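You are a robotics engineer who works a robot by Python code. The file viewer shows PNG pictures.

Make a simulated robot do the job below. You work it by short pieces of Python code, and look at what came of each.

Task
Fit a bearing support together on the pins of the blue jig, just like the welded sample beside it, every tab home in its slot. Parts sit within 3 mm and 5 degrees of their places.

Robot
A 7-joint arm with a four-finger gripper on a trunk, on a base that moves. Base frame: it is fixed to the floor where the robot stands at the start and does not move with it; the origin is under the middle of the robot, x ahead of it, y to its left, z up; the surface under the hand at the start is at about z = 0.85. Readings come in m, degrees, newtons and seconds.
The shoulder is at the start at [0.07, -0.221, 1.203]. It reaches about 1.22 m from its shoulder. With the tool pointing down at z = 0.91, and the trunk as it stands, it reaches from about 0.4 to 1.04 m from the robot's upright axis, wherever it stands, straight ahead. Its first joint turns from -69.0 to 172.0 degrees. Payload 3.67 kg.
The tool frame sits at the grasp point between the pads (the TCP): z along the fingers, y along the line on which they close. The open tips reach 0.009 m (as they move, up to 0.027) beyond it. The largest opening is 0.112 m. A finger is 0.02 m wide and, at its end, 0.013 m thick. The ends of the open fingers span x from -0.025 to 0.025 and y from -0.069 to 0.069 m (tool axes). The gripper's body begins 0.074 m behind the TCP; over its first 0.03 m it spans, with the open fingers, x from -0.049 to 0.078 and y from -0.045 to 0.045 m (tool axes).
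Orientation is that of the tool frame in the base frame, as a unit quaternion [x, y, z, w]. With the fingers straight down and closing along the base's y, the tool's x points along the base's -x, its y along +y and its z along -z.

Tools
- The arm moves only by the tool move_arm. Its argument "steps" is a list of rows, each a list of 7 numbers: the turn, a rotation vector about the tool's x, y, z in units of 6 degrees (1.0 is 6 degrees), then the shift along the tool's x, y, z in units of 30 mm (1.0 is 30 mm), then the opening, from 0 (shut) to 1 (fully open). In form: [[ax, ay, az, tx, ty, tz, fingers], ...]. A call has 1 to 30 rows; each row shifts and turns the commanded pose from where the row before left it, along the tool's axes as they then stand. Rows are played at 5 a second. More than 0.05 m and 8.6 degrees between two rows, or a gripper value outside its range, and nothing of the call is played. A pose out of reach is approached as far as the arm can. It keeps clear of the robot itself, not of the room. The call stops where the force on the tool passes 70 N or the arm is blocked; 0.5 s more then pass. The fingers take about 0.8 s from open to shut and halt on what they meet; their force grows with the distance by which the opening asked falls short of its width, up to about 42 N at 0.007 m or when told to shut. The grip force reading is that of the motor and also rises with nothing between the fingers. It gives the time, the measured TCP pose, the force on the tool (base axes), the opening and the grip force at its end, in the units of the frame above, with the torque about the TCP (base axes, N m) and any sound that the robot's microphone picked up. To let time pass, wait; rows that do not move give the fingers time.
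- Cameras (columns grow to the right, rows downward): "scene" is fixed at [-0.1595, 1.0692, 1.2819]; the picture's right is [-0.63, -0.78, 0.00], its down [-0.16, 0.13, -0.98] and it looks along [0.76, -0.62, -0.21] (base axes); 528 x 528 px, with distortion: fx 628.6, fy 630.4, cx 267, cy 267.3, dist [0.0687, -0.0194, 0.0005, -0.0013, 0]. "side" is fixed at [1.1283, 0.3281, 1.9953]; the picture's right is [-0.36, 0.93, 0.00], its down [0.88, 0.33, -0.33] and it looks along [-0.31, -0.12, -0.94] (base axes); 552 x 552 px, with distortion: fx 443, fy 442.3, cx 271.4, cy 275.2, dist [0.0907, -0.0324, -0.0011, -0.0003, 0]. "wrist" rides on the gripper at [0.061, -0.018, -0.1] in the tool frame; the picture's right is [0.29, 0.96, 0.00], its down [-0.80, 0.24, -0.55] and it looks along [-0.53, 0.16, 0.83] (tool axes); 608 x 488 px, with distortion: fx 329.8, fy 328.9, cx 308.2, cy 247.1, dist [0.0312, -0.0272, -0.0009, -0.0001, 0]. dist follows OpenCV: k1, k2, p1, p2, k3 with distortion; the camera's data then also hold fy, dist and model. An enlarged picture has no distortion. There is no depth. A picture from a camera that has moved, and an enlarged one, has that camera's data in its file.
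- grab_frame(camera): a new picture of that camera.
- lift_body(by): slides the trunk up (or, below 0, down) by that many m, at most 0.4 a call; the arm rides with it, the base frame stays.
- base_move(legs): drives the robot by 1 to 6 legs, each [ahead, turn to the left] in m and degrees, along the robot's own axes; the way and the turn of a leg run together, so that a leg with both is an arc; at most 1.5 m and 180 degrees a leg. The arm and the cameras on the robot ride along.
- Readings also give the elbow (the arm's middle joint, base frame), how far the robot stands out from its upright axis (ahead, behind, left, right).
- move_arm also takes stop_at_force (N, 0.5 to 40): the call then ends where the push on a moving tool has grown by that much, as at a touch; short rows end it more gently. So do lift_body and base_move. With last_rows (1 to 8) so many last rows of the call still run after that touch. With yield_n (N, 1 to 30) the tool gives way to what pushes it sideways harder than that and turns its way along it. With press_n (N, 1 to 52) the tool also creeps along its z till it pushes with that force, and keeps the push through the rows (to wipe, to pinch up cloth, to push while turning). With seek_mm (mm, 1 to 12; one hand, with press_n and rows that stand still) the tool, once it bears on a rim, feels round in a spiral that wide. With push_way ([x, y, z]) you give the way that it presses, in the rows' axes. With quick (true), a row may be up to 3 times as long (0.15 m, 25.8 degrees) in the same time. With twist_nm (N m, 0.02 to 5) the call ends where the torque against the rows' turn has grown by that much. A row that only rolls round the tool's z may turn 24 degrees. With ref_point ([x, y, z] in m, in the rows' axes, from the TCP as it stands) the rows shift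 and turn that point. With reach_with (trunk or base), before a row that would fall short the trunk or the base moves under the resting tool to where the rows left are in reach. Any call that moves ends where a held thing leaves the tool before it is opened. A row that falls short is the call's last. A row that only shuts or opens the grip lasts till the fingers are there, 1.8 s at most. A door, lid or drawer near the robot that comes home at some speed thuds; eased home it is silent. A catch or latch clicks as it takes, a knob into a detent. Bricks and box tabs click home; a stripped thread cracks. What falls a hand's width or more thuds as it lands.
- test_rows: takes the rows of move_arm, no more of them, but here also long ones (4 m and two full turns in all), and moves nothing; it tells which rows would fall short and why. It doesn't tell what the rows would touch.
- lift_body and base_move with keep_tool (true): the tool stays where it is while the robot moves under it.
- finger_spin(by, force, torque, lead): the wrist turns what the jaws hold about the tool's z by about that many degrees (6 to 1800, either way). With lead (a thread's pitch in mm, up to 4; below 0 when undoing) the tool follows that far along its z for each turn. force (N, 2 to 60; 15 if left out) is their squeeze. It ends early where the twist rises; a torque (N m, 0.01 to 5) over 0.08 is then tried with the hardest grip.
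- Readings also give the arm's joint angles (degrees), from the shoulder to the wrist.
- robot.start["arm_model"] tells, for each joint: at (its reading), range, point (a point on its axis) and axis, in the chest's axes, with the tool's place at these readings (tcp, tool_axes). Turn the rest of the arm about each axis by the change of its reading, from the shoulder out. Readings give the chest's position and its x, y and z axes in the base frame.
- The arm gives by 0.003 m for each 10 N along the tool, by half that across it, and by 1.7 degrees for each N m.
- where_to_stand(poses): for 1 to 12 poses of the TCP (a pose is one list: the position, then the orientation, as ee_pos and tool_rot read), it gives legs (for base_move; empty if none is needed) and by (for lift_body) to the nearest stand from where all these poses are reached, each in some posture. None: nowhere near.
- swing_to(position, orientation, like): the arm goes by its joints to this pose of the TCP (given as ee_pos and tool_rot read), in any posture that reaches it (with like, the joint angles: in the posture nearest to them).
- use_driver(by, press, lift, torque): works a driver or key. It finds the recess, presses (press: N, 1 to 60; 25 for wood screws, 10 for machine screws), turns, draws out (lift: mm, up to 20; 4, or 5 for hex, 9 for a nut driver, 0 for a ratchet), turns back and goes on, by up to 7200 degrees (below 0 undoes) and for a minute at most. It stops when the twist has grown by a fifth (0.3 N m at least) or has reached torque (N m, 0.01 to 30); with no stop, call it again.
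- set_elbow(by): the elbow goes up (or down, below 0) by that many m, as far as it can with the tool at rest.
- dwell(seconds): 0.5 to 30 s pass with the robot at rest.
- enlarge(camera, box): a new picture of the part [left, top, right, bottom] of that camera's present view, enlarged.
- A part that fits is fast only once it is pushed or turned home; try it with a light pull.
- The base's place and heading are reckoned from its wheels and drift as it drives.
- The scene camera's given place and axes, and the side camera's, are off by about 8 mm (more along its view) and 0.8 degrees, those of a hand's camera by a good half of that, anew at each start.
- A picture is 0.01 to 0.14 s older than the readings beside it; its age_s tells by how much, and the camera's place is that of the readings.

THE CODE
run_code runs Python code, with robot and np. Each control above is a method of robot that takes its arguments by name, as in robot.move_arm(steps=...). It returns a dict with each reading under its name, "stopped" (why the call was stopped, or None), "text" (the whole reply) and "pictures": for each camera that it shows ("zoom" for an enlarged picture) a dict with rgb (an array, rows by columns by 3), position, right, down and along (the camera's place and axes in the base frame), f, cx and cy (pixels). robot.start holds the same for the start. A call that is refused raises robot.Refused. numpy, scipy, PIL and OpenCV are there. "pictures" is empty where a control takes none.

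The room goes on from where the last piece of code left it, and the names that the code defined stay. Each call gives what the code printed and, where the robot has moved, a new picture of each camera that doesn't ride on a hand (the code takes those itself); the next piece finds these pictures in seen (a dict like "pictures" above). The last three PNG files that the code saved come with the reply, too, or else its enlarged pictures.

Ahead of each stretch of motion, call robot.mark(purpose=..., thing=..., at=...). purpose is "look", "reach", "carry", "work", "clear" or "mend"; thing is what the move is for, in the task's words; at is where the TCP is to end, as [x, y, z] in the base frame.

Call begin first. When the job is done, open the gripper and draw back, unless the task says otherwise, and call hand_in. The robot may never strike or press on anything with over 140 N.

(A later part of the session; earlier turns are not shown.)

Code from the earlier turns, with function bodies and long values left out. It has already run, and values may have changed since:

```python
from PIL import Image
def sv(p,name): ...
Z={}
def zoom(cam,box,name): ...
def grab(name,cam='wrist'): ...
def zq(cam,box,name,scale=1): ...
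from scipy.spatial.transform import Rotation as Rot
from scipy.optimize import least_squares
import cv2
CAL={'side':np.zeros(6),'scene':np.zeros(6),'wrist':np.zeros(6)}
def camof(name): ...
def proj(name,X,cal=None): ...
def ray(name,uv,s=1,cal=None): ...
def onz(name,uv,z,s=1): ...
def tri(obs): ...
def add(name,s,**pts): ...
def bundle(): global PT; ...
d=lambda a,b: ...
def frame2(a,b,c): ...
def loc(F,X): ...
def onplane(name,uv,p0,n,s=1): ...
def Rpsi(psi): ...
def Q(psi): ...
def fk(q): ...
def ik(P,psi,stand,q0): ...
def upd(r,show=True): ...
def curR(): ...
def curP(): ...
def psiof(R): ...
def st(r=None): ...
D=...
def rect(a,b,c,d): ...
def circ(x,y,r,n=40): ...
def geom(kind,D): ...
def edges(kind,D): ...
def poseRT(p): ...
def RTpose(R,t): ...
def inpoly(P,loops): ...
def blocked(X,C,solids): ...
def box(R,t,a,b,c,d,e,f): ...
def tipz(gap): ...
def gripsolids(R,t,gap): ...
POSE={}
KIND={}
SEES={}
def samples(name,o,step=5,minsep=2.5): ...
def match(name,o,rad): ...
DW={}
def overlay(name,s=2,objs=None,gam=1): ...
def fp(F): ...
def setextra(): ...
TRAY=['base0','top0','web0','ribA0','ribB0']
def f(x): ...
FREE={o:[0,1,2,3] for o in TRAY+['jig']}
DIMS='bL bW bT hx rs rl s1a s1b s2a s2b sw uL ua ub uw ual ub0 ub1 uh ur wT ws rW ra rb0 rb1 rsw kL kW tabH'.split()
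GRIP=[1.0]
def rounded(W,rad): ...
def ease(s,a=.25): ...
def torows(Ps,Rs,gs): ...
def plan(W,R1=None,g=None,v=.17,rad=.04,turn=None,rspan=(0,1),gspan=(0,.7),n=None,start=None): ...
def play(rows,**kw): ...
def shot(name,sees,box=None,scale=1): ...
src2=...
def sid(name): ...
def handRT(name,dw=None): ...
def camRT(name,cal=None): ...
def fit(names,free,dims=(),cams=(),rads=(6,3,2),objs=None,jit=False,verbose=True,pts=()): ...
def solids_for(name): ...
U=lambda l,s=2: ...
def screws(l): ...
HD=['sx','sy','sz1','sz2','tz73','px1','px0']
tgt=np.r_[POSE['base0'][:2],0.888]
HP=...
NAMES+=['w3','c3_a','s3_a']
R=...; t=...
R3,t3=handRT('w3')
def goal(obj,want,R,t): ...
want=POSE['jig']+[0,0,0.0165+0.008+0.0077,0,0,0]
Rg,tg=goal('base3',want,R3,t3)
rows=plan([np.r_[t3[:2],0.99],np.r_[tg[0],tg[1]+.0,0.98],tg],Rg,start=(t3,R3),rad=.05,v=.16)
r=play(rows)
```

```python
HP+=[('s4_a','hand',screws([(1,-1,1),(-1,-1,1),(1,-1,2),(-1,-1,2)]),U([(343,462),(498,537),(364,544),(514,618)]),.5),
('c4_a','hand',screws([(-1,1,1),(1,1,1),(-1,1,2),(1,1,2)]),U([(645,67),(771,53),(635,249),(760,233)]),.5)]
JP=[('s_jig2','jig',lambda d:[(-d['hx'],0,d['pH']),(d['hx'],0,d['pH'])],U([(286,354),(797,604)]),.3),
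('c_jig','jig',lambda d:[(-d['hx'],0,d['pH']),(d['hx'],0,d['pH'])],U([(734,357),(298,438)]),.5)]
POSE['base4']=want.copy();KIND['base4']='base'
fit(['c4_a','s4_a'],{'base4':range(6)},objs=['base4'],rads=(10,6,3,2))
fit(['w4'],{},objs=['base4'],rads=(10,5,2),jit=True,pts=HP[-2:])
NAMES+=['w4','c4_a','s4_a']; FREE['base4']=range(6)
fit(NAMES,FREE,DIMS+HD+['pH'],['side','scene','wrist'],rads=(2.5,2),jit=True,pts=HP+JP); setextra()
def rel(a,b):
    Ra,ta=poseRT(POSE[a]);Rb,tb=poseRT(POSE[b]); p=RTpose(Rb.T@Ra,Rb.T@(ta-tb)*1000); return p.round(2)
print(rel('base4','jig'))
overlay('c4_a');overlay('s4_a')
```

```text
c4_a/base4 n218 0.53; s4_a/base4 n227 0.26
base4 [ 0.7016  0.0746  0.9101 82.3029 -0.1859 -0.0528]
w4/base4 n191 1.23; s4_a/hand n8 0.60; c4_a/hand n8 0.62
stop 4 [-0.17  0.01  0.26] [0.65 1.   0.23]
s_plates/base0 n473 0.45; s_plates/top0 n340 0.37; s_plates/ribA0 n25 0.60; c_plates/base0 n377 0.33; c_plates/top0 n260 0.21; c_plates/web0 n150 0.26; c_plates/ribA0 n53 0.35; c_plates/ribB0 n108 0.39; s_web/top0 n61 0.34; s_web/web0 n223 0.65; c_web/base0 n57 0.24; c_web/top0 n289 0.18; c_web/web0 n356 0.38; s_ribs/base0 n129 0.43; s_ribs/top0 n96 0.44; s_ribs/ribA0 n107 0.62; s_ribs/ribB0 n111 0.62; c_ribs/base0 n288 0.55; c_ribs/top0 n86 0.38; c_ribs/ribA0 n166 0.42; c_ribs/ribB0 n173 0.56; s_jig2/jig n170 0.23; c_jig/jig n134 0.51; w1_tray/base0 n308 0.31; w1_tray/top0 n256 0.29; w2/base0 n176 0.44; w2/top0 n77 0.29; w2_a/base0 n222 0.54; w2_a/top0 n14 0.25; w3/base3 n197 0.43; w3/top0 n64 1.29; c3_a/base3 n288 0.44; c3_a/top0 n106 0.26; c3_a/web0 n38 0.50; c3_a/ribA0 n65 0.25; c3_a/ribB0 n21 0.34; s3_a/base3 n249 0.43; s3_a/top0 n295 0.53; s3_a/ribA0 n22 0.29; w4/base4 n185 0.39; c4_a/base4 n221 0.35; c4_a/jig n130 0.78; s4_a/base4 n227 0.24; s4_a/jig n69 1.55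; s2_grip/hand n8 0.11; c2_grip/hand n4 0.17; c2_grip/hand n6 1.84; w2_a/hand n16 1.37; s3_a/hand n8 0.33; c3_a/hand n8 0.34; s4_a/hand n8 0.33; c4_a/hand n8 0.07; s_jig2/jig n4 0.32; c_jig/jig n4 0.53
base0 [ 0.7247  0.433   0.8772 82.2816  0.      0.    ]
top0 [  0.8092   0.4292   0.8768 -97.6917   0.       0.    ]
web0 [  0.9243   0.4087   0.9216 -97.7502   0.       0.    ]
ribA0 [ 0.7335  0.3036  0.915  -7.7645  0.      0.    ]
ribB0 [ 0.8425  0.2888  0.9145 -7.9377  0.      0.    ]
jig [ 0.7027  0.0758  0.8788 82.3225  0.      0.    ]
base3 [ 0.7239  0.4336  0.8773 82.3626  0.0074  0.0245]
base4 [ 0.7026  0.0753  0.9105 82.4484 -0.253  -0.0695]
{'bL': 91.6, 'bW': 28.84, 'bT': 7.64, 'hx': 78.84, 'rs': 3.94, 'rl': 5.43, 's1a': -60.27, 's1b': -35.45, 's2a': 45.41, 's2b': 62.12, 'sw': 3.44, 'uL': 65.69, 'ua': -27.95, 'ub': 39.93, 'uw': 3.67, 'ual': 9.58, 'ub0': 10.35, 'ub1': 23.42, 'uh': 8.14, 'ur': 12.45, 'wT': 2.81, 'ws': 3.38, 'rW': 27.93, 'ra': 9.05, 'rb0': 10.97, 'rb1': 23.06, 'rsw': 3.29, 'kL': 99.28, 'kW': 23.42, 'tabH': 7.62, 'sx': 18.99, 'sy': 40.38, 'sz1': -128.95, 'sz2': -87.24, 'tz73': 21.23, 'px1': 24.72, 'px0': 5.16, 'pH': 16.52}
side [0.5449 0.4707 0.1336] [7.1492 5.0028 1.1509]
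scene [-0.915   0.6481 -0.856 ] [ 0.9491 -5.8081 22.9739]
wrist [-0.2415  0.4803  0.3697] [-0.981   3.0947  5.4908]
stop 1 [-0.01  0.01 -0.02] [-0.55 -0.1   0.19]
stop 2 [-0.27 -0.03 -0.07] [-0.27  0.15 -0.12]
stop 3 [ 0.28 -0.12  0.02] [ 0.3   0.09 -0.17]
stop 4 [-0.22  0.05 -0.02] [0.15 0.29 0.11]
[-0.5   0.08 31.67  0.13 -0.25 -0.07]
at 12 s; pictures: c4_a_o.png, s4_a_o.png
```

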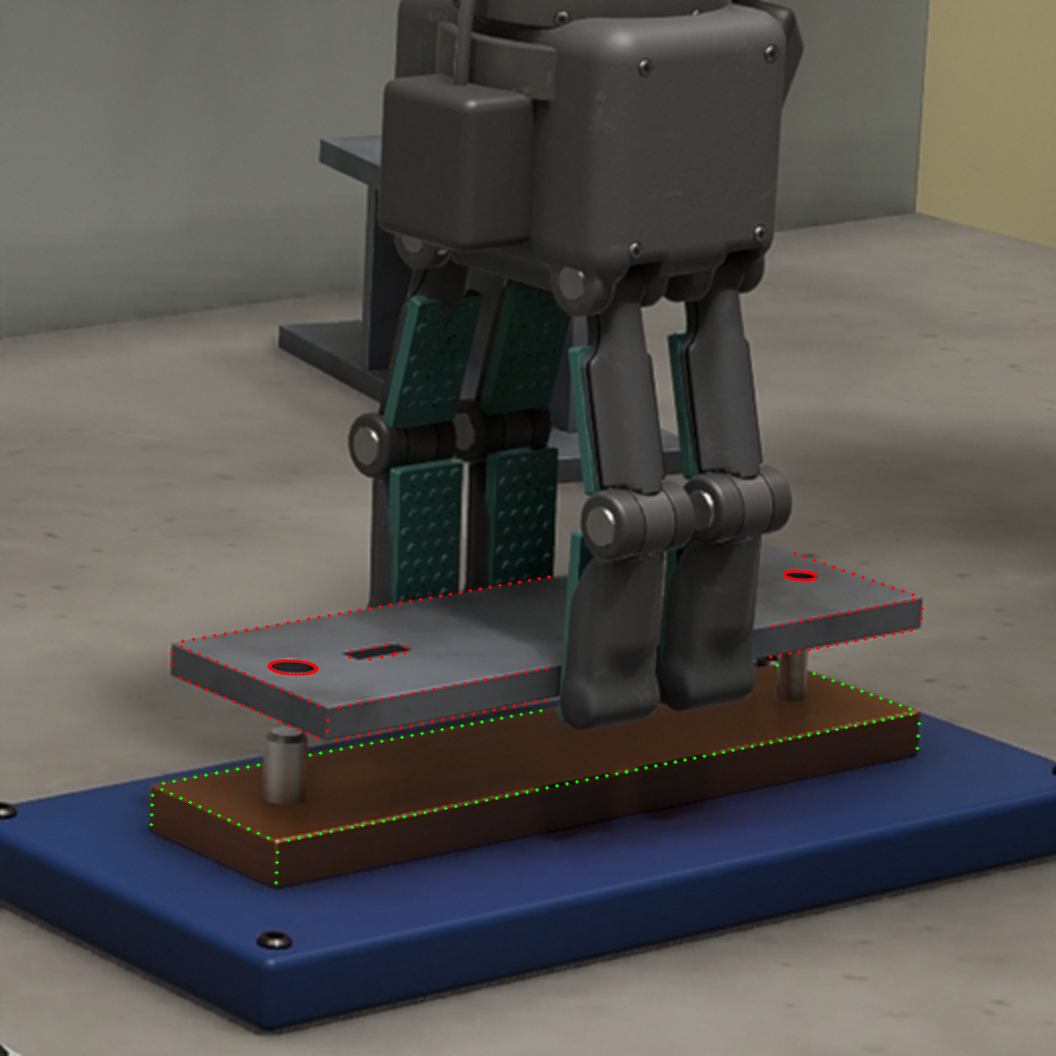

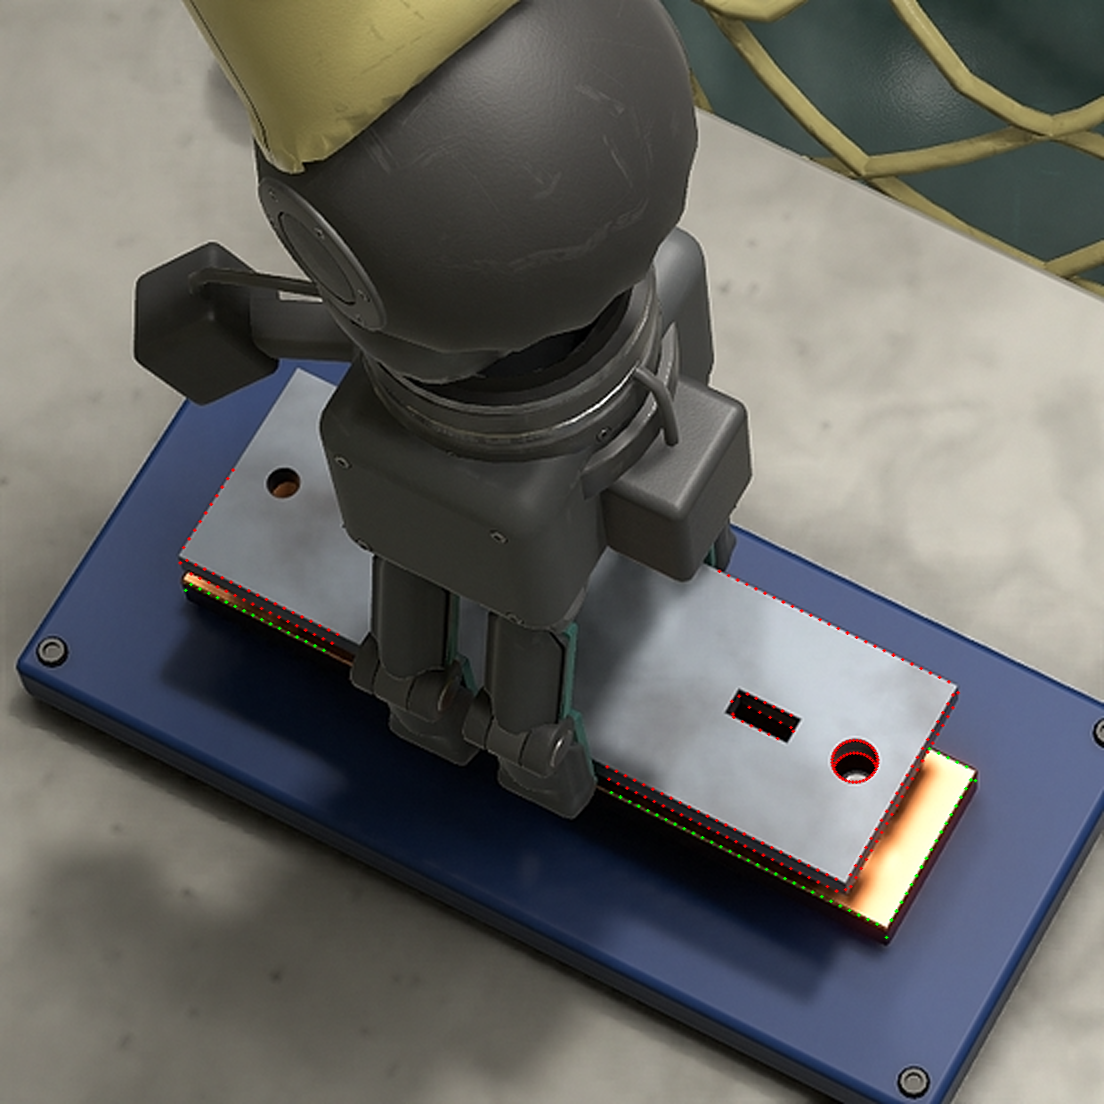

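```python
def shiftof(n,objs,rad=3):
    A=[];b=[]
    for o in objs:
        m=match(n,o,rad)
        if not m: continue
        _,_,I,S,uv,nn=m; R,t=poseRT(POSE[o]);E=edges(KIND[o],D); X=(E[I,0]*(1-S[:,None])+E[I,1]*S[:,None])@R.T+t
        A.append(nn); b.append(((uv-proj(n,X))*nn).sum(1))
    A=np.concatenate(A);b=np.concatenate(b)
    return least_squares(lambda x:A@x-b,[0,0],loss='cauchy',f_scale=.5).x.round(2)
shot('s4_b',['base4','jig'],[186,185,286,285],1); shot('s4_c',['base4','jig'],[184,196,294,306],2); shot('s4_d',['base4','jig'],[194,200,286,292],1)
for n in['s_jig2','s4_a','s4_b','s4_c','s4_d','c4_a']: print(n,Z[n]['f'],Z[n]['cx'],Z[n]['cy'],[shiftof(n,[o]) for o in SEES[n]])
a=cv2.resize(Z['s4_c']['rgb'][260:400,350:470],None,fx=5,fy=5,interpolation=cv2.INTER_CUBIC);b=cv2.resize(Z['s_jig2']['rgb'][260:400,350:470],None,fx=5,fy=5,interpolation=cv2.INTER_CUBIC)
Image.fromarray(np.hstack([a,b])).save('cmp.png')
import os
for n in ['s4_b','s4_c','s4_d']: os.remove(n+'.png')
```

```text
s_jig2 2225.4 437.8 396.8 [array([ 0.1 , -0.19])]
s4_a 2452.7 471.3 497.7 [array([-0.04, -0.11]), array([-0.67,  0.96])]
s4_b 2452.7 471.3 497.7 [array([-0.04, -0.11]), array([-0.67,  0.96])]
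s4_c 2225.4 437.8 396.8 [array([-0.13, -0.15]), array([-0.67,  0.89])]
s4_d 2660.8 464.0 451.0 [array([ 0.02, -0.02]), array([-0.7,  1.1])]
c4_a 2776.5 -154.6 142.1 [array([-0.24, -0.02]), array([-0.86,  0.46])]
at 12 s; pictures: cmp.png
```

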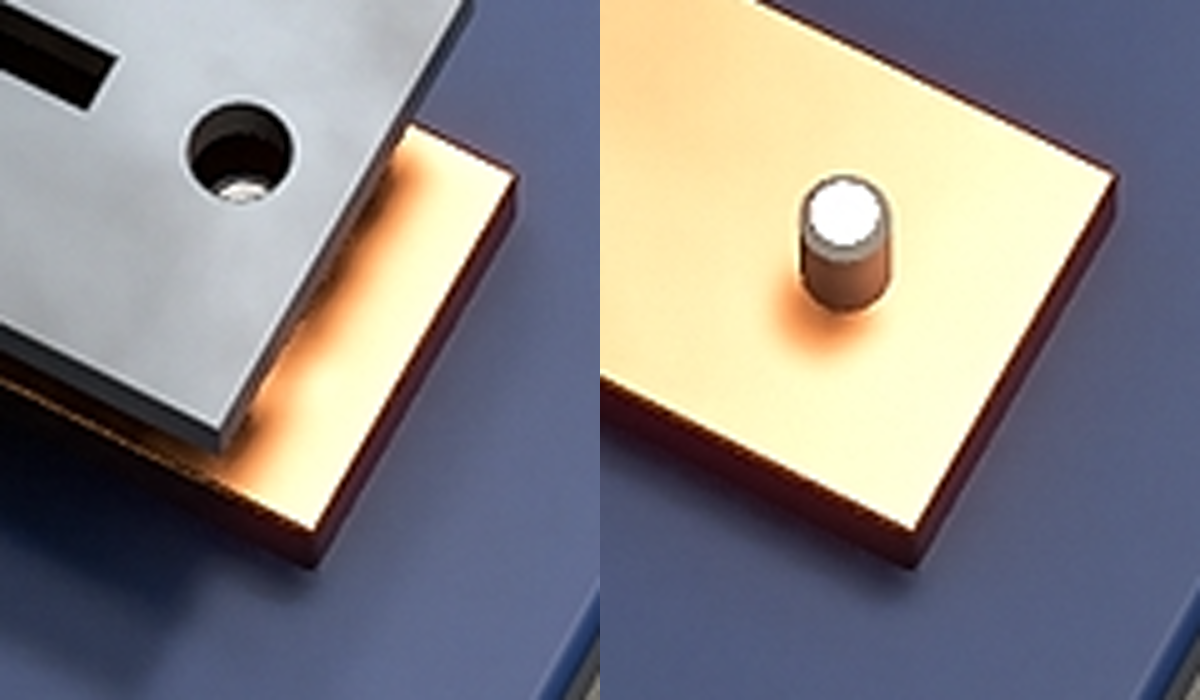

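```python
def lower(obj,want,wname,over=.004,n=7):
    R,t=handRT(wname); Rg,tg=goal(obj,want,R,t)
    zs=np.linspace(t[2],tg[2]-over,n+1); Ps=np.array([t]+[np.r_[tg[:2],z] for z in zs[1:]])
    return torows(Ps,[R]+[Rg]*n,[GRIP[0]]*(n+1)),Rg,tg
rows,Rg,tg=lower('base4',POSE['jig']+[0,0,.00764,0,0,0],'w4')
print(np.array(rows).round(3),tg)
robot.mark(purpose='carry',thing='base plate',at=list(tg))
r=play(rows,stop_at_force=8)
shot('w5',['base5','jig']); shot('c5_a',['base5','jig'],[302,240,422,360],2); shot('s5_a',['base5','jig'],[190,190,286,286],2)
POSE['base5']=POSE['jig']+[0,0,.00764,0,0,0];KIND['base5']='base'
fit(['c5_a','s5_a'],{'base5':range(6)},objs=['base5'],rads=(6,3,2)); print(rel('base5','jig'))
```

```text
[[-0.042  0.011  0.021 -0.017 -0.005  0.134  0.4  ]
 [ 0.     0.     0.     0.    -0.001  0.133  0.4  ]
 [ 0.     0.     0.     0.    -0.001  0.133  0.4  ]
 [ 0.     0.     0.     0.    -0.001  0.133  0.4  ]
 [ 0.     0.     0.     0.    -0.001  0.133  0.4  ]
 [ 0.     0.     0.     0.    -0.001  0.133  0.4  ]
 [ 0.     0.     0.     0.    -0.001  0.133  0.4  ]] [0.7024 0.0752 0.8977]
t 14.1 pos [0.7037 0.0752 0.8999] psi 262.30 ztilt [-0.31  0.18] F [-0.7, 0.2, -5.4] T [0.0, -0.03, 0.02] gap 0.058 grip 41.9 stop stopped in row 7: the force on the tool changed by as much as was asked; the commanded pose now lies on the row's line, as far along as the tool got
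   q [135.8, 19.9, 9.5, 115.7, -46.7, -28.9, -18.7]
   > joints allow a turn about the tool's z of: [230.0, -170.0]
   > stopped in row 7: the force on the tool changed by as much as was asked; the commanded pose now lies on the row's line, as far along as the tool got
c5_a/base5 n191 0.34; s5_a/base5 n200 0.24
base5 [ 0.7031  0.076   0.8873 82.3185  0.2237  0.0806]
[ 0.28 -0.39  8.48 -0.    0.22  0.08]
at 14 s; pictures: scene, side, w5.png, c5_a.png, s5_a.png
```

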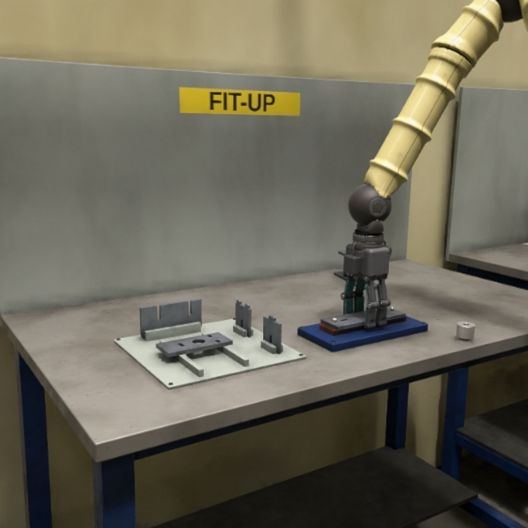

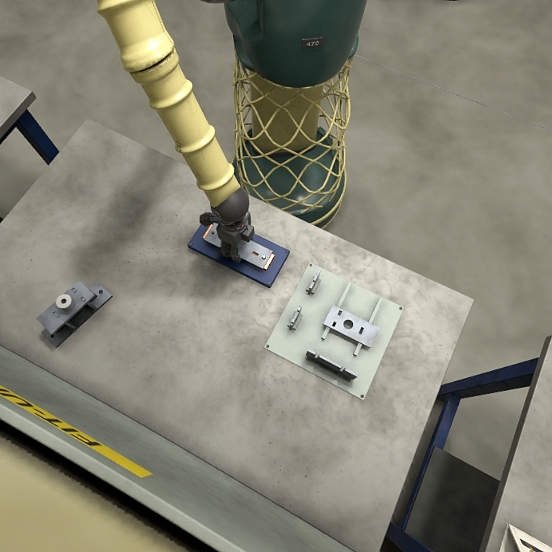

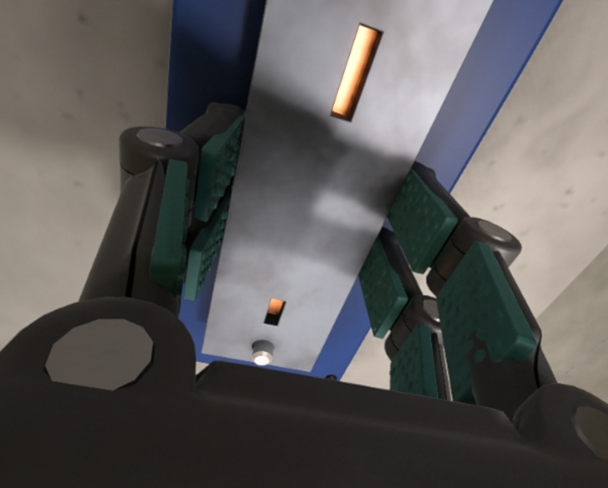

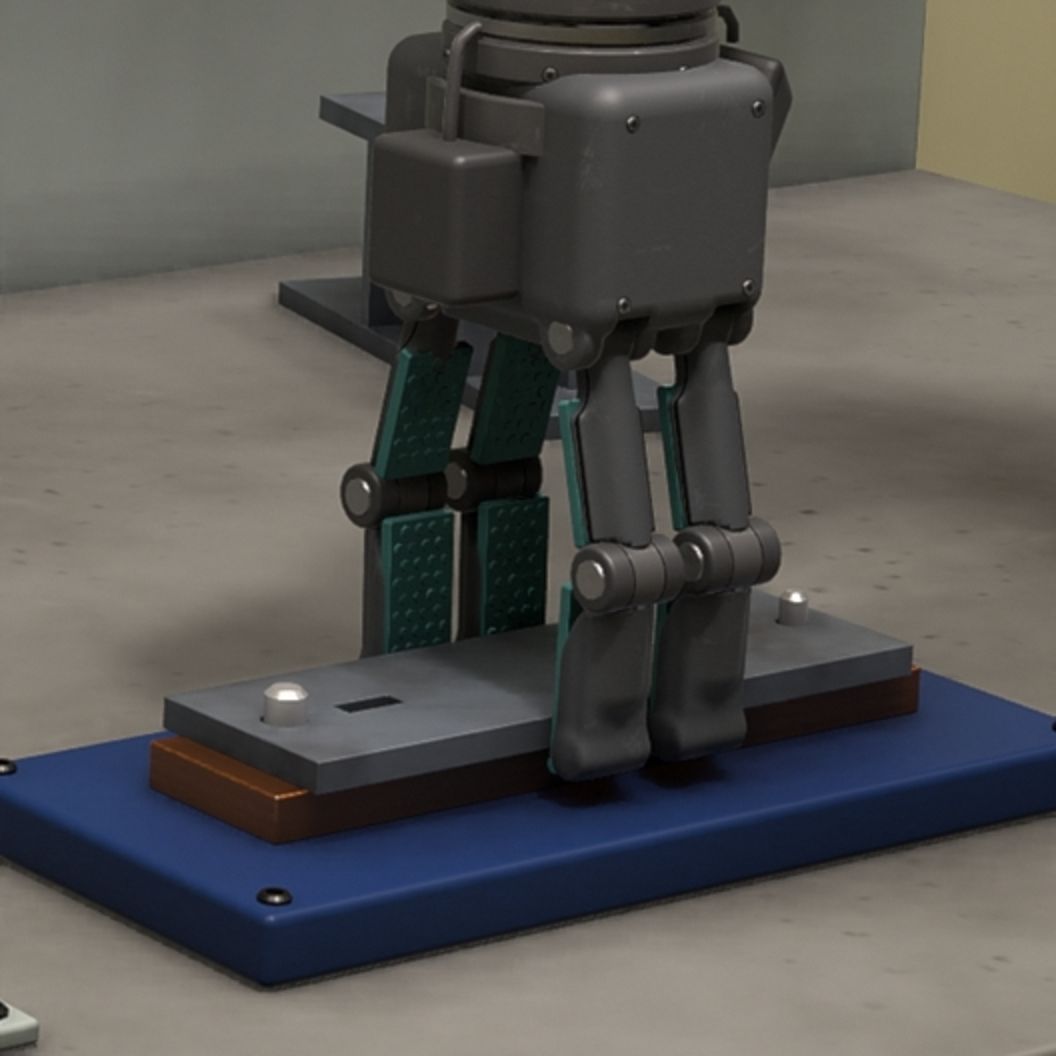

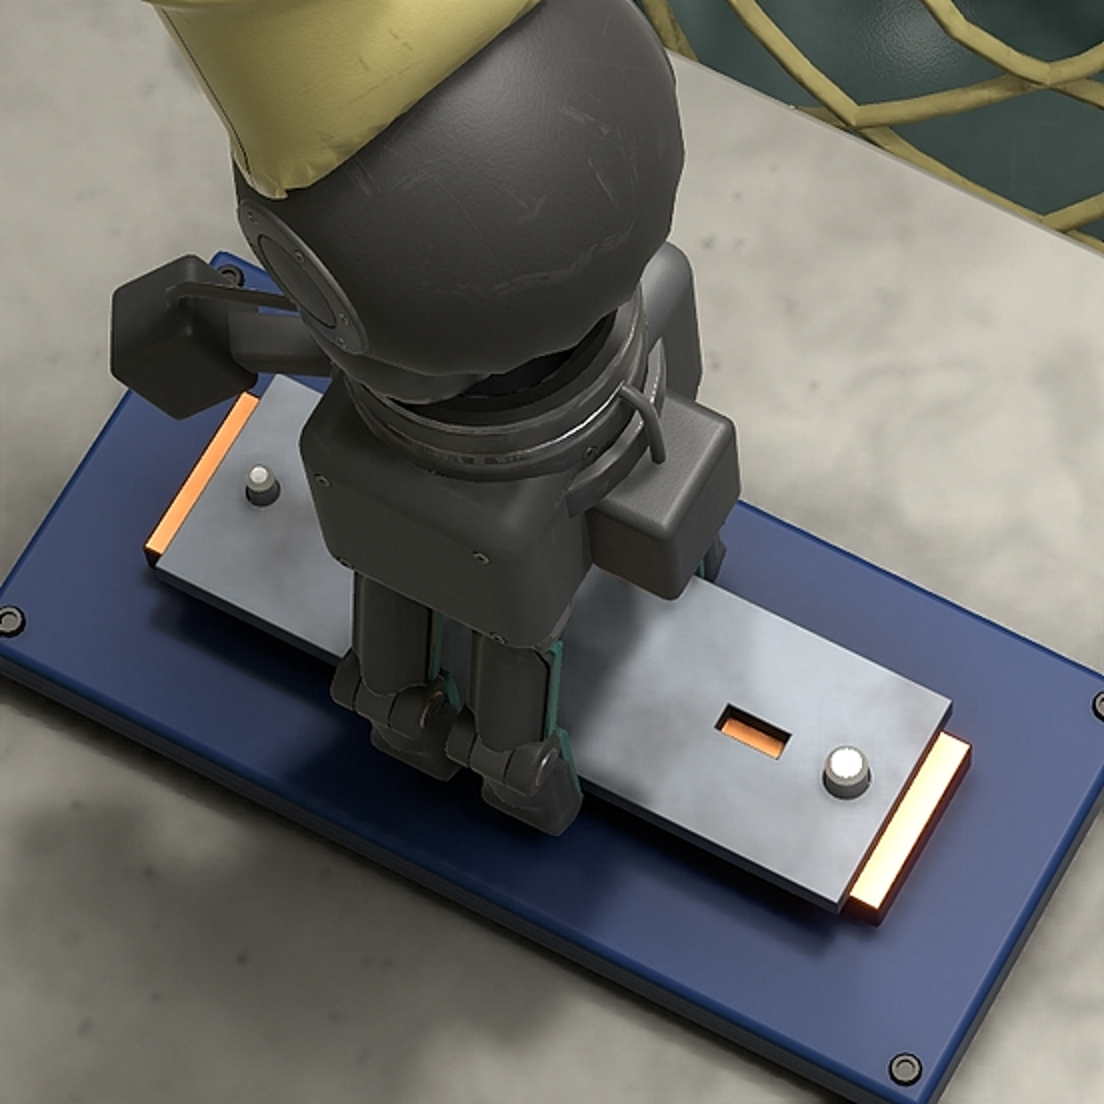

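```python
HP+=[('s5_a','hand',screws([(1,-1,1),(-1,-1,1),(-1,-1,2)]),U([(322,481),(481,557),(498,637)]),.5),
('c5_a','hand',screws([(-1,1,1),(1,1,1),(-1,1,2),(1,1,2)]),U([(632,124),(758,107),(624,305),(748,288)]),.5)]
fit(['w5'],{},objs=['base5'],rads=(10,5,2),jit=True,pts=HP[-2:])
R5,t5=handRT('w5'); print(t5,psiof(R5))
robot.mark(purpose='clear',thing='base plate',at=list(t5-[0,0,.002]))
r=play([[0,0,0,0,0,.07,.4],[0,0,0,0,0,0,.4],[0,0,0,0,0,0,.64]])
t5=t5-[0,0,.0005]
tgt=np.r_[POSE['web0'][:2],0.917]
rows=plan([np.r_[t5[:2],0.99],np.r_[tgt[:2],1.0],tgt],Rpsi(262.25),g=.27,gspan=(.3,.65),start=(t5,R5),rad=.05,v=.175)
print(len(rows),robot.test_rows(steps=rows)['text'])
robot.mark(purpose='reach',thing='web',at=list(tgt))
r=play(rows); print(tgt)
T2=['web0','top0','ribB0']
shot('w6',T2); shot('c6_a',T2,[108,225,233,350],2); shot('s6_a',T2,[290,312,382,404],2)
```

```text
w5/base5 n186 1.04; s5_a/hand n6 0.44; c5_a/hand n8 0.61
stop 5 [-0.42 -0.22  0.03] [0.2  0.57 0.42]
[0.7028 0.0744 0.8982] 262.3589766096719
t 15.3 pos [0.7032 0.0763 0.8975] psi 262.38 ztilt [-0.23  0.26] F [-1.0, 0.0, -1.4] T [0.02, -0.01, 0.0] gap 0.0716 grip 0.0 stop None
   q [135.6, 19.7, 9.4, 115.7, -46.7, -28.5, -18.6]
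   > mean force: [-1.1, -0.52, 0.61]
   > joints allow a turn about the tool's z of: [230.0, -170.0]
21 every row is in reach
t 19.9 pos [0.9251 0.4097 0.9149] psi 262.30 ztilt [ 0.32 -0.02] F [0.4, 0.6, -0.4] T [0.0, 0.03, 0.03] gap 0.0301 grip 0.0 stop None
   q [105.1, 0.9, 28.2, 44.7, -30.6, -65.5, -33.6]
   > joints allow a turn about the tool's z of: [230.0, -140.0]
[0.9243 0.4087 0.917 ]
at 20 s; pictures: scene, side, w6.png, c6_a.png, s6_a.png
```

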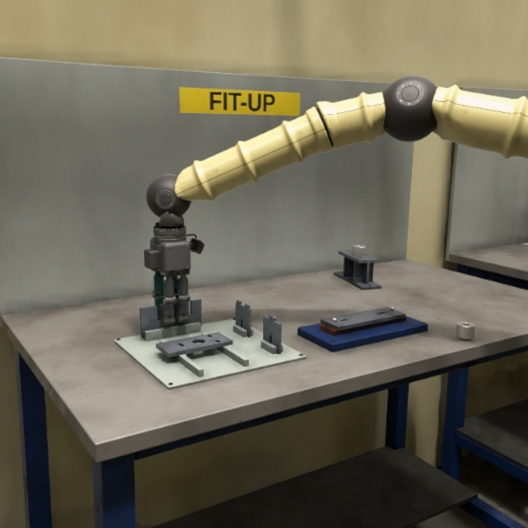

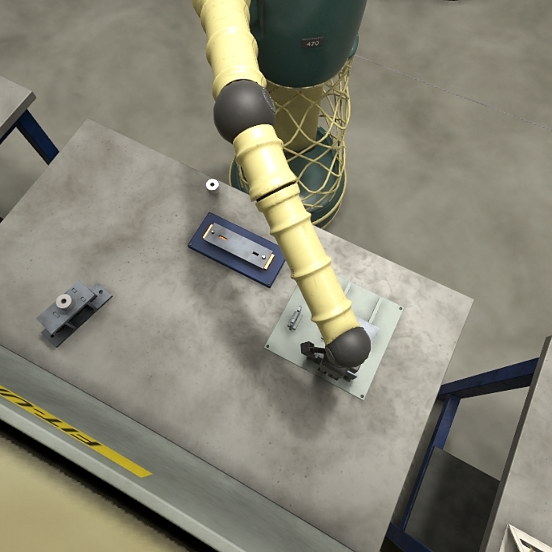

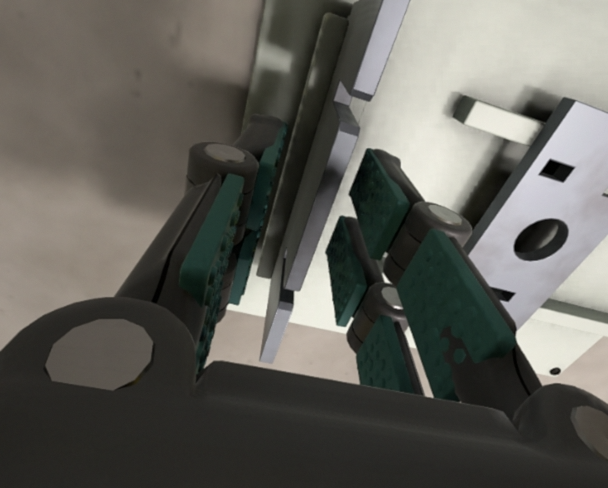

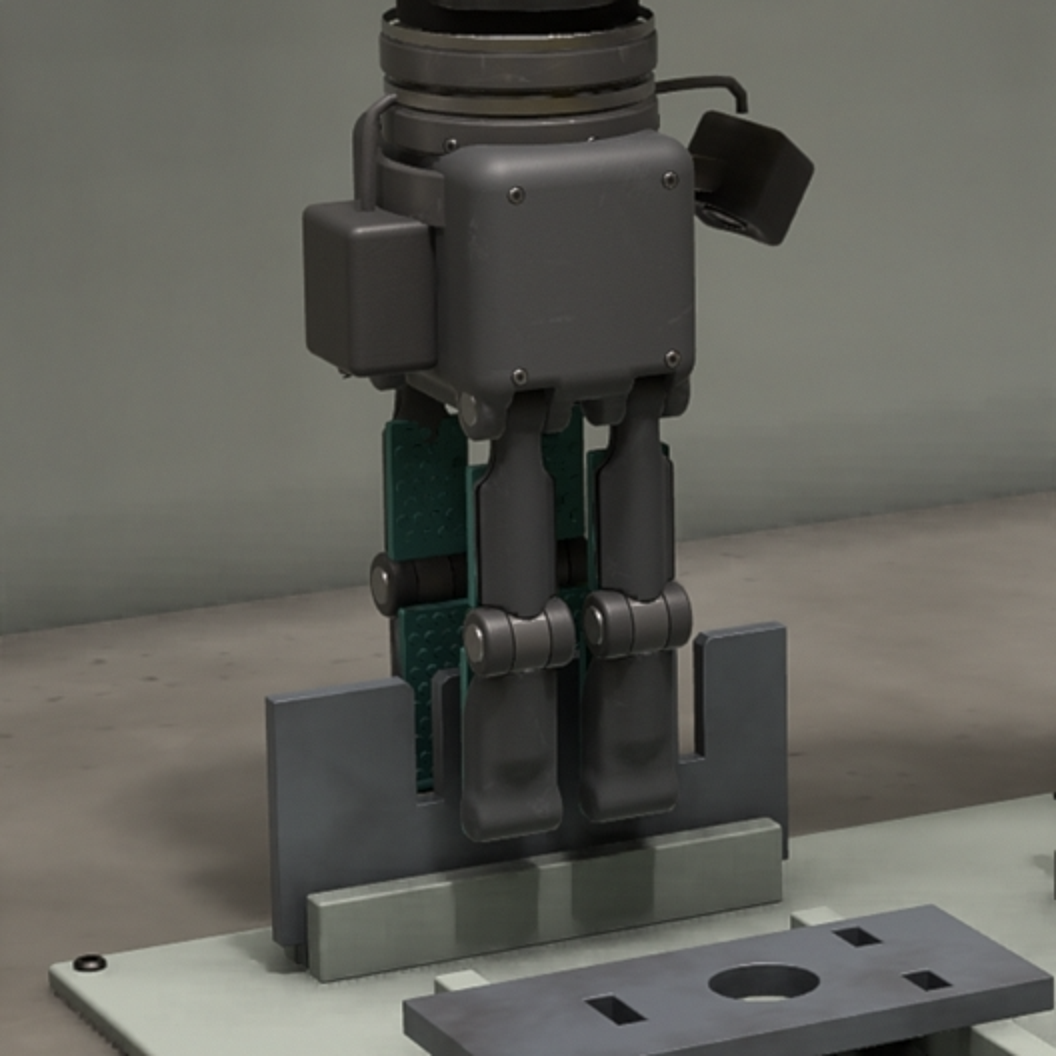

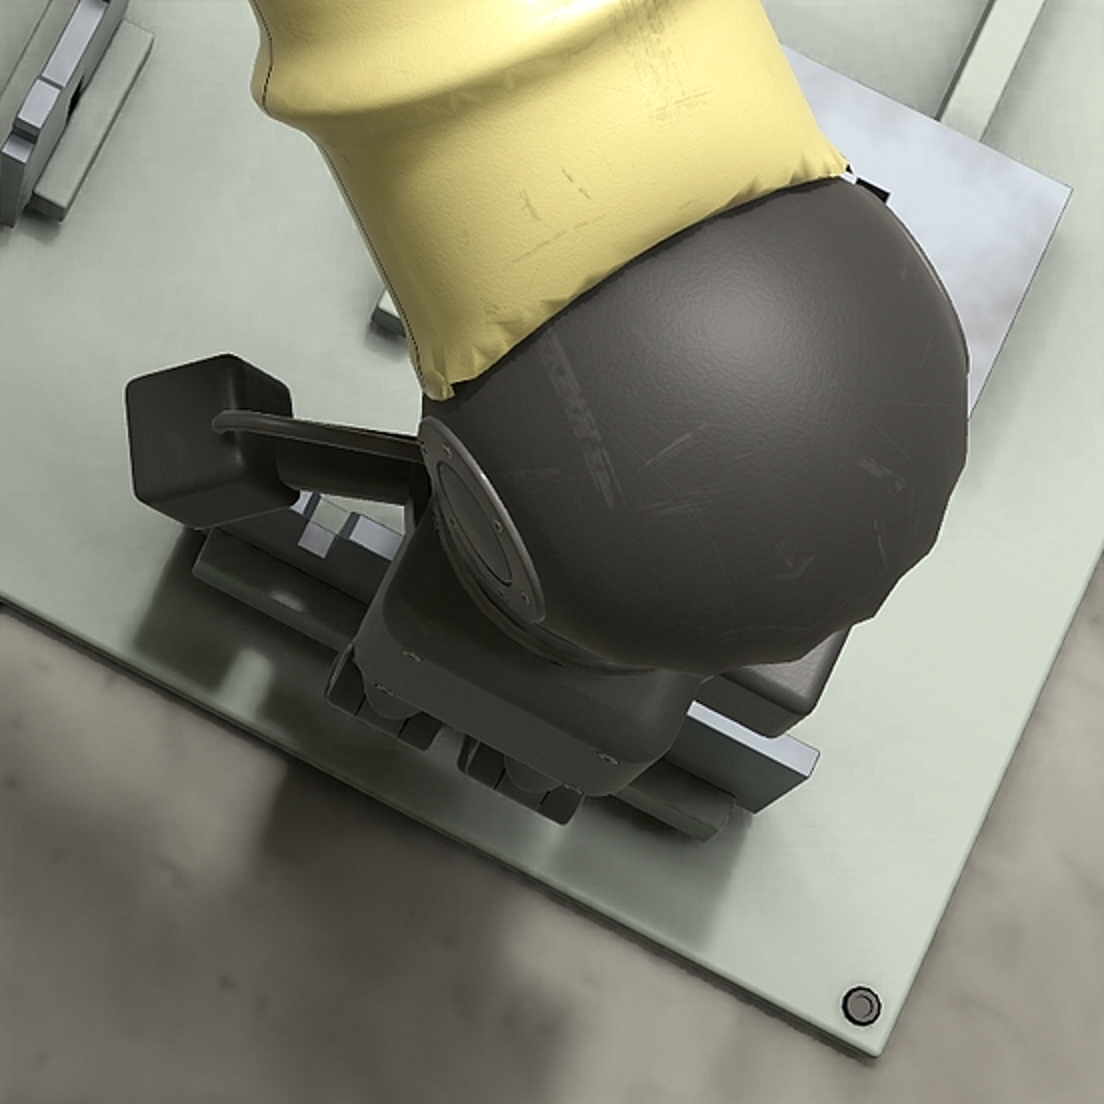

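```python
HP+=[('s6_a','hand',screws([(1,-1,1),(-1,-1,1),(1,-1,2),(-1,-1,2)]),U([(411,656),(609,759),(384,690),(574,789)]),.5),
('c6_a','hand',screws([(-1,1,1),(1,1,1),(-1,1,2),(1,1,2)]),U([(517,195),(671,179),(519,376),(672,358)]),.5)]
SEES['w6']=['web0','top0'];SEES['c6_a']=['web0','top0']
POSE['base']=POSE['jig']+[0,0,.00764,0,0,0];KIND['base']='base'
shot('c6_j',['base','jig'],[312,275,412,375],2); shot('s6_j',['base','jig'],[194,200,286,292],2)
fit(['c6_j','s6_j'],{'base':range(6)},objs=['base'],rads=(4,2)); print(rel('base','jig'))
fit(['w6'],{},rads=(10,5,2),jit=True,pts=HP[-2:])
POSE['base'][4:]=0
SEES['s4_a']=['base4'];SEES['s6_j']=['base']
NAMES+=['w6','c6_a','c6_j','s6_j']; FREE['base']=range(4)
for o in('web0','ribA0','ribB0'): FREE[o]=range(5)
fit(NAMES,FREE,DIMS+HD+['pH','wH','wd','rsd'],['side','scene','wrist'],rads=(2.5,2),jit=True,pts=HP+JP); setextra()
def inhand(o,w):
    R,t=handRT(w);Ro,to=poseRT(POSE[o]); return (R.T@(to-t)*1000).round(2),np.degrees(R.T@Ro).round(2)
print(inhand('web0','w6'),inhand('base4','w4')); R6,t6=handRT('w6'); print(t6,psiof(R6),np.degrees(R6[:2,2]))
overlay('w6')
```

```text
c6_j/base n326 0.48; s6_j/base n389 0.33
base [ 0.7031  0.0762  0.8871 82.3202  0.0321  0.0623]
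[ 0.45 -0.34  8.29 -0.    0.03  0.06]
w6/web0 n183 0.65; w6/top0 n142 0.63; s6_a/hand n8 0.67; c6_a/hand n8 0.31
stop 6 [-0.25 -0.06 -0.06] [0.51 0.12 0.34]
s_plates/base0 n472 0.48; s_plates/top0 n339 0.39; s_plates/ribA0 n25 0.76; c_plates/base0 n379 0.32; c_plates/top0 n260 0.20; c_plates/web0 n148 0.28; c_plates/ribA0 n53 0.26; c_plates/ribB0 n106 0.33; s_web/top0 n61 0.38; s_web/web0 n223 0.71; c_web/base0 n57 0.30; c_web/top0 n288 0.20; c_web/web0 n359 0.40; s_ribs/base0 n127 0.57; s_ribs/top0 n96 0.44; s_ribs/ribA0 n106 0.71; s_ribs/ribB0 n109 0.63; c_ribs/base0 n288 0.58; c_ribs/top0 n86 0.40; c_ribs/ribA0 n167 0.36; c_ribs/ribB0 n173 0.48; s_jig2/jig n171 0.37; c_jig/jig n134 0.50; w1_tray/base0 n309 0.34; w1_tray/top0 n255 0.29; w2/base0 n176 0.46; w2/top0 n77 0.24; w2_a/base0 n222 0.56; w2_a/top0 n14 0.27; w3/base3 n190 0.65; w3/top0 n64 1.06; c3_a/base3 n290 0.43; c3_a/top0 n106 0.22; c3_a/web0 n38 0.54; c3_a/ribA0 n65 0.25; c3_a/ribB0 n20 0.14; s3_a/base3 n249 0.43; s3_a/top0 n295 0.54; s3_a/ribA0 n19 0.54; w4/base4 n179 0.50; c4_a/base4 n219 0.35; c4_a/jig n130 0.54; s4_a/base4 n227 0.23; w6/web0 n186 0.46; w6/top0 n138 0.40; c6_a/web0 n154 0.31; c6_a/top0 n181 0.17; c6_j/base n326 0.48; c6_j/jig n36 0.48; s6_j/base n414 0.34; s2_grip/hand n8 0.20; c2_grip/hand n4 0.13; c2_grip/hand n6 1.84; w2_a/hand n16 1.27; s3_a/hand n8 0.38; c3_a/hand n8 0.20; s4_a/hand n8 0.42; c4_a/hand n8 0.19; s5_a/hand n6 0.26; c5_a/hand n8 0.39; s6_a/hand n8 0.52; c6_a/hand n8 0.12; s_jig2/jig n4 0.31; c_jig/jig n4 0.52
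base0 [ 0.7248  0.4331  0.8773 82.2592  0.      0.    ]
top0 [  0.8093   0.4294   0.877  -97.6937   0.       0.    ]
web0 [  0.9243   0.4089   0.9218 -97.7823   0.0981   0.    ]
ribA0 [ 0.7336  0.3038  0.9152 -7.7983 -0.0159  0.    ]
ribB0 [ 0.8425  0.2891  0.9147 -7.9674 -0.1276  0.    ]
jig [ 0.7027  0.0761  0.8789 82.3245  0.      0.    ]
base3 [ 0.724   0.4337  0.8775 82.3331  0.0038  0.0194]
base4 [ 0.7026  0.0756  0.9106 82.4177 -0.2489 -0.0821]
base [ 0.7031  0.0764  0.8872 82.296   0.      0.    ]
{'bL': 91.61, 'bW': 28.83, 'bT': 7.63, 'hx': 78.83, 'rs': 4.0, 'rl': 5.44, 's1a': -60.38, 's1b': -35.38, 's2a': 45.42, 's2b': 62.15, 'sw': 3.42, 'uL': 65.7, 'ua': -27.95, 'ub': 39.93, 'uw': 3.65, 'ual': 9.55, 'ub0': 10.38, 'ub1': 23.38, 'uh': 8.14, 'ur': 12.42, 'wT': 2.84, 'ws': 3.38, 'rW': 27.94, 'ra': 9.02, 'rb0': 10.96, 'rb1': 23.05, 'rsw': 3.3, 'kL': 99.76, 'kW': 23.32, 'tabH': 7.63, 'sx': 19.0, 'sy': 40.52, 'sz1': -129.26, 'sz2': -87.45, 'tz73': 21.23, 'px1': 24.69, 'px0': 5.16, 'pH': 16.58, 'wH': 59.46, 'wd': 30.01, 'rsd': 29.52}
side [0.4862 0.4454 0.155 ] [7.8542 3.8568 1.2559]
scene [-0.9307  0.63   -0.8485] [ 1.2221 -6.3821 22.4904]
wrist [-0.237   0.4191  0.3714] [-0.8286  3.1014  5.6405]
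stop 1 [-0.05 -0.01 -0.05] [-0.63 -0.06  0.12]
stop 2 [-0.22 -0.02 -0.06] [-0.42  0.13 -0.31]
stop 3 [ 0.35 -0.13  0.04] [ 0.13 -0.   -0.31]
stop 4 [-0.15  0.04 -0.03] [-0.21  0.32  0.  ]
stop 5 [-0.12 -0.03 -0.06] [ 0.35 -0.04  0.36]
stop 6 [-0.19 -0.01 -0.02] [0.42 0.16 0.15]
(array([ 0.3 ,  0.24, -6.66]), array([[ 57.3 ,   0.09,   0.11],
       [  0.09, -57.3 ,  -0.12],
       [  0.11,   0.12, -57.3 ]])) (array([-0.49, -0.28, 11.16]), array([[-57.3 ,  -0.11,  -0.07],
       [ -0.11,  57.29,   0.45],
       [  0.07,   0.45, -57.29]]))
[0.9246 0.4092 0.9152] 262.30555778320957 [ 0.1982 -0.1401]
at 20 s; pictures: c6_j.png, s6_j.png, w6_o.png
```

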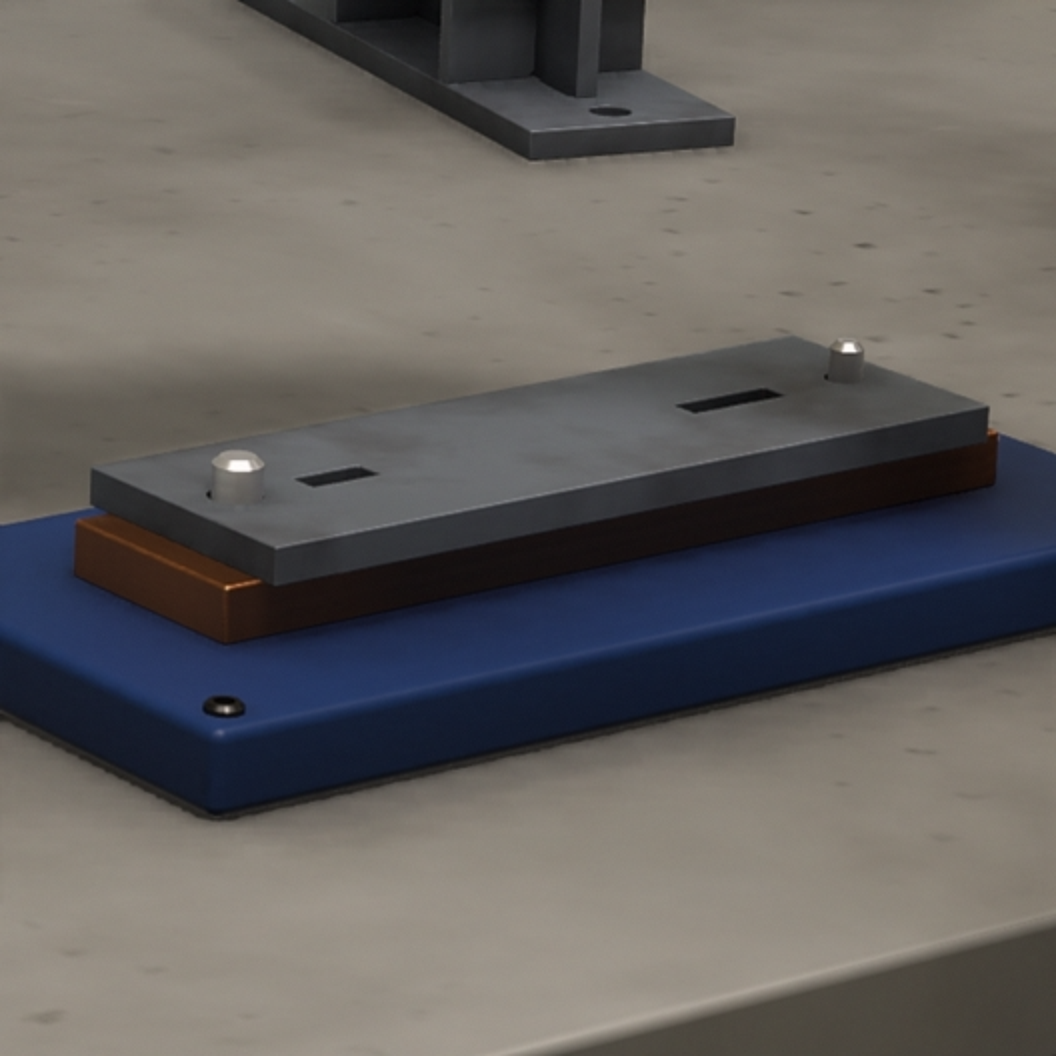

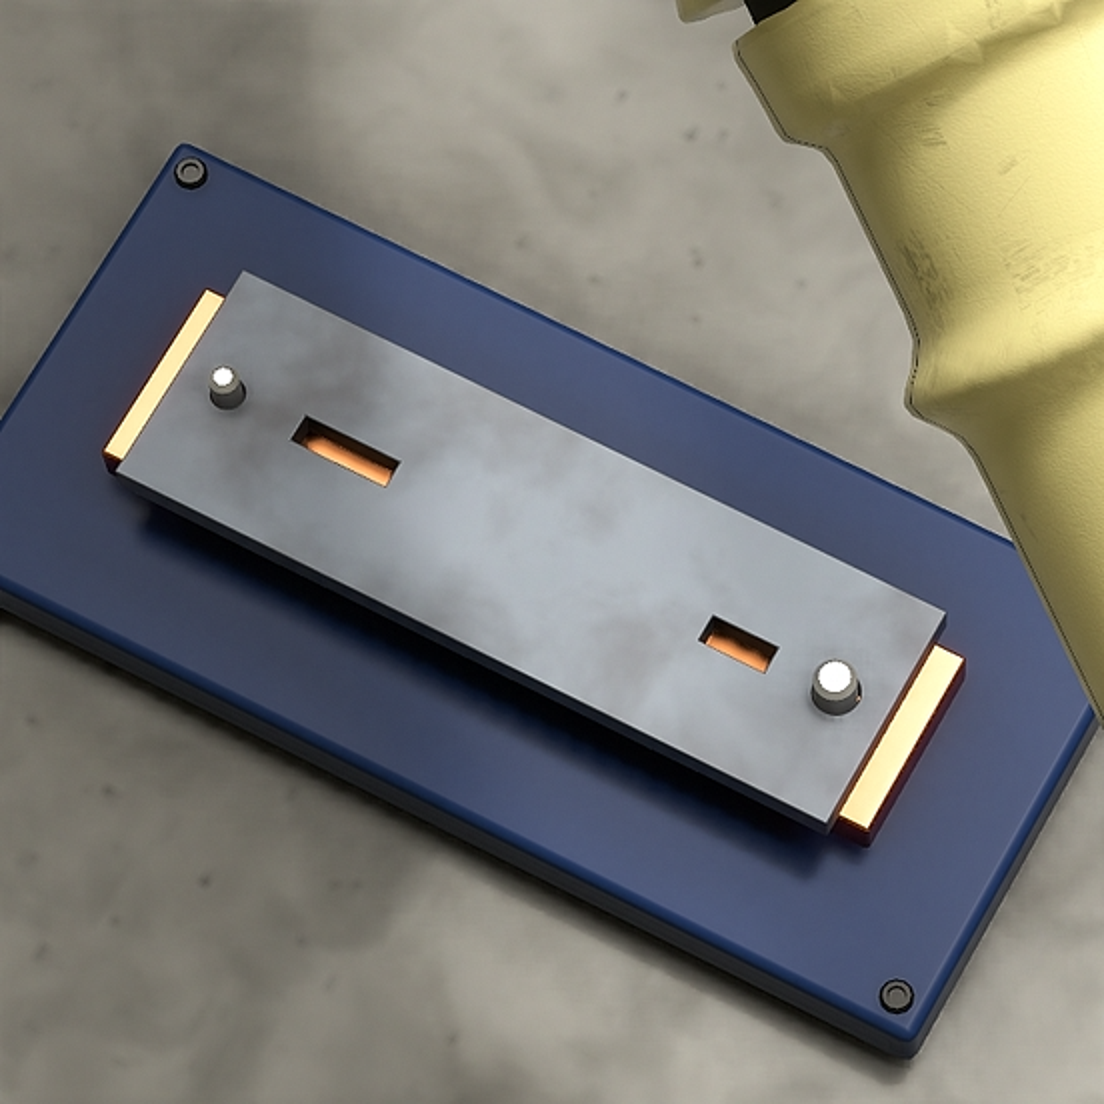

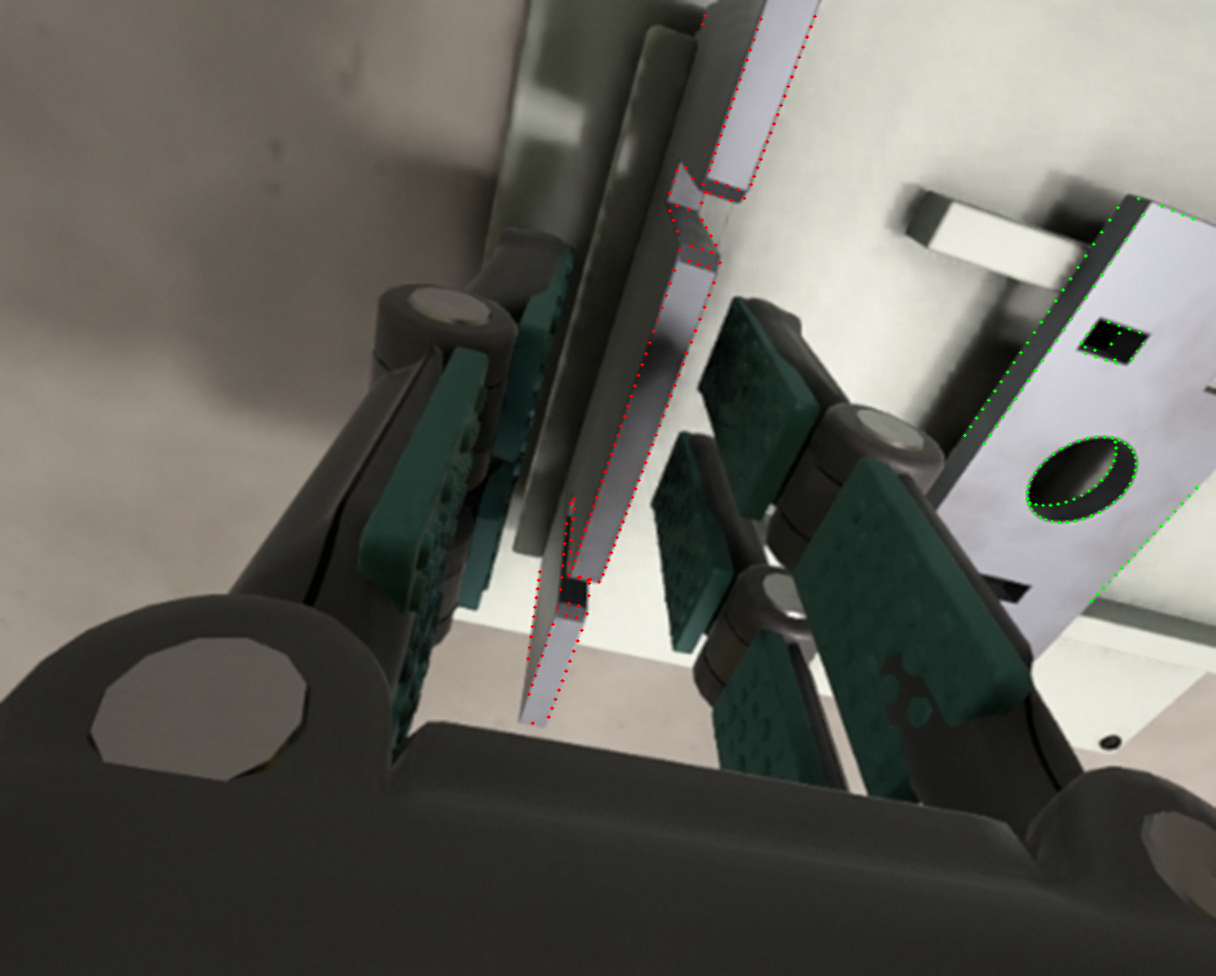

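```python
def at(parent,u=0,v=0,z=0,yaw=0):
    R,t=poseRT(POSE[parent]); return RTpose(R@Rot.from_euler('z',yaw,degrees=True).as_matrix(),t+R@np.array([u,v,z])/1000)
want=at('base',z=D['wH']+7.6+7)
Rg,tg=goal('web0',want,R6,t6); print(tg,psiof(Rg))
GRIP[0]=0
rows=plan([np.r_[t6[:2],1.015],np.r_[tg[:2],1.015],tg],Rg,start=(t6,R6),rad=.05,turn=-180,rspan=(.165,1),n=30)
A=np.array(rows); print(np.abs(A[:,2]).max()*6, np.c_[np.cumsum(A[:,2])*6,np.cumsum(A[:,5])*30][:10])
```

```text
[0.7029 0.0762 0.9546] 82.38403099820952
8.161890611496336 [[  0.      -1.5483]
 [  0.      -6.1931]
 [  0.     -13.9346]
 [  0.     -24.7726]
 [  0.0034 -38.7072]
 [  1.4967 -55.7335]
 [  5.7053 -75.2878]
 [ 12.6264 -92.4301]
 [ 20.7883 -99.3202]
 [ 28.9501 -99.7547]]
at 20 s; pictures: none, as the robot has not moved
```

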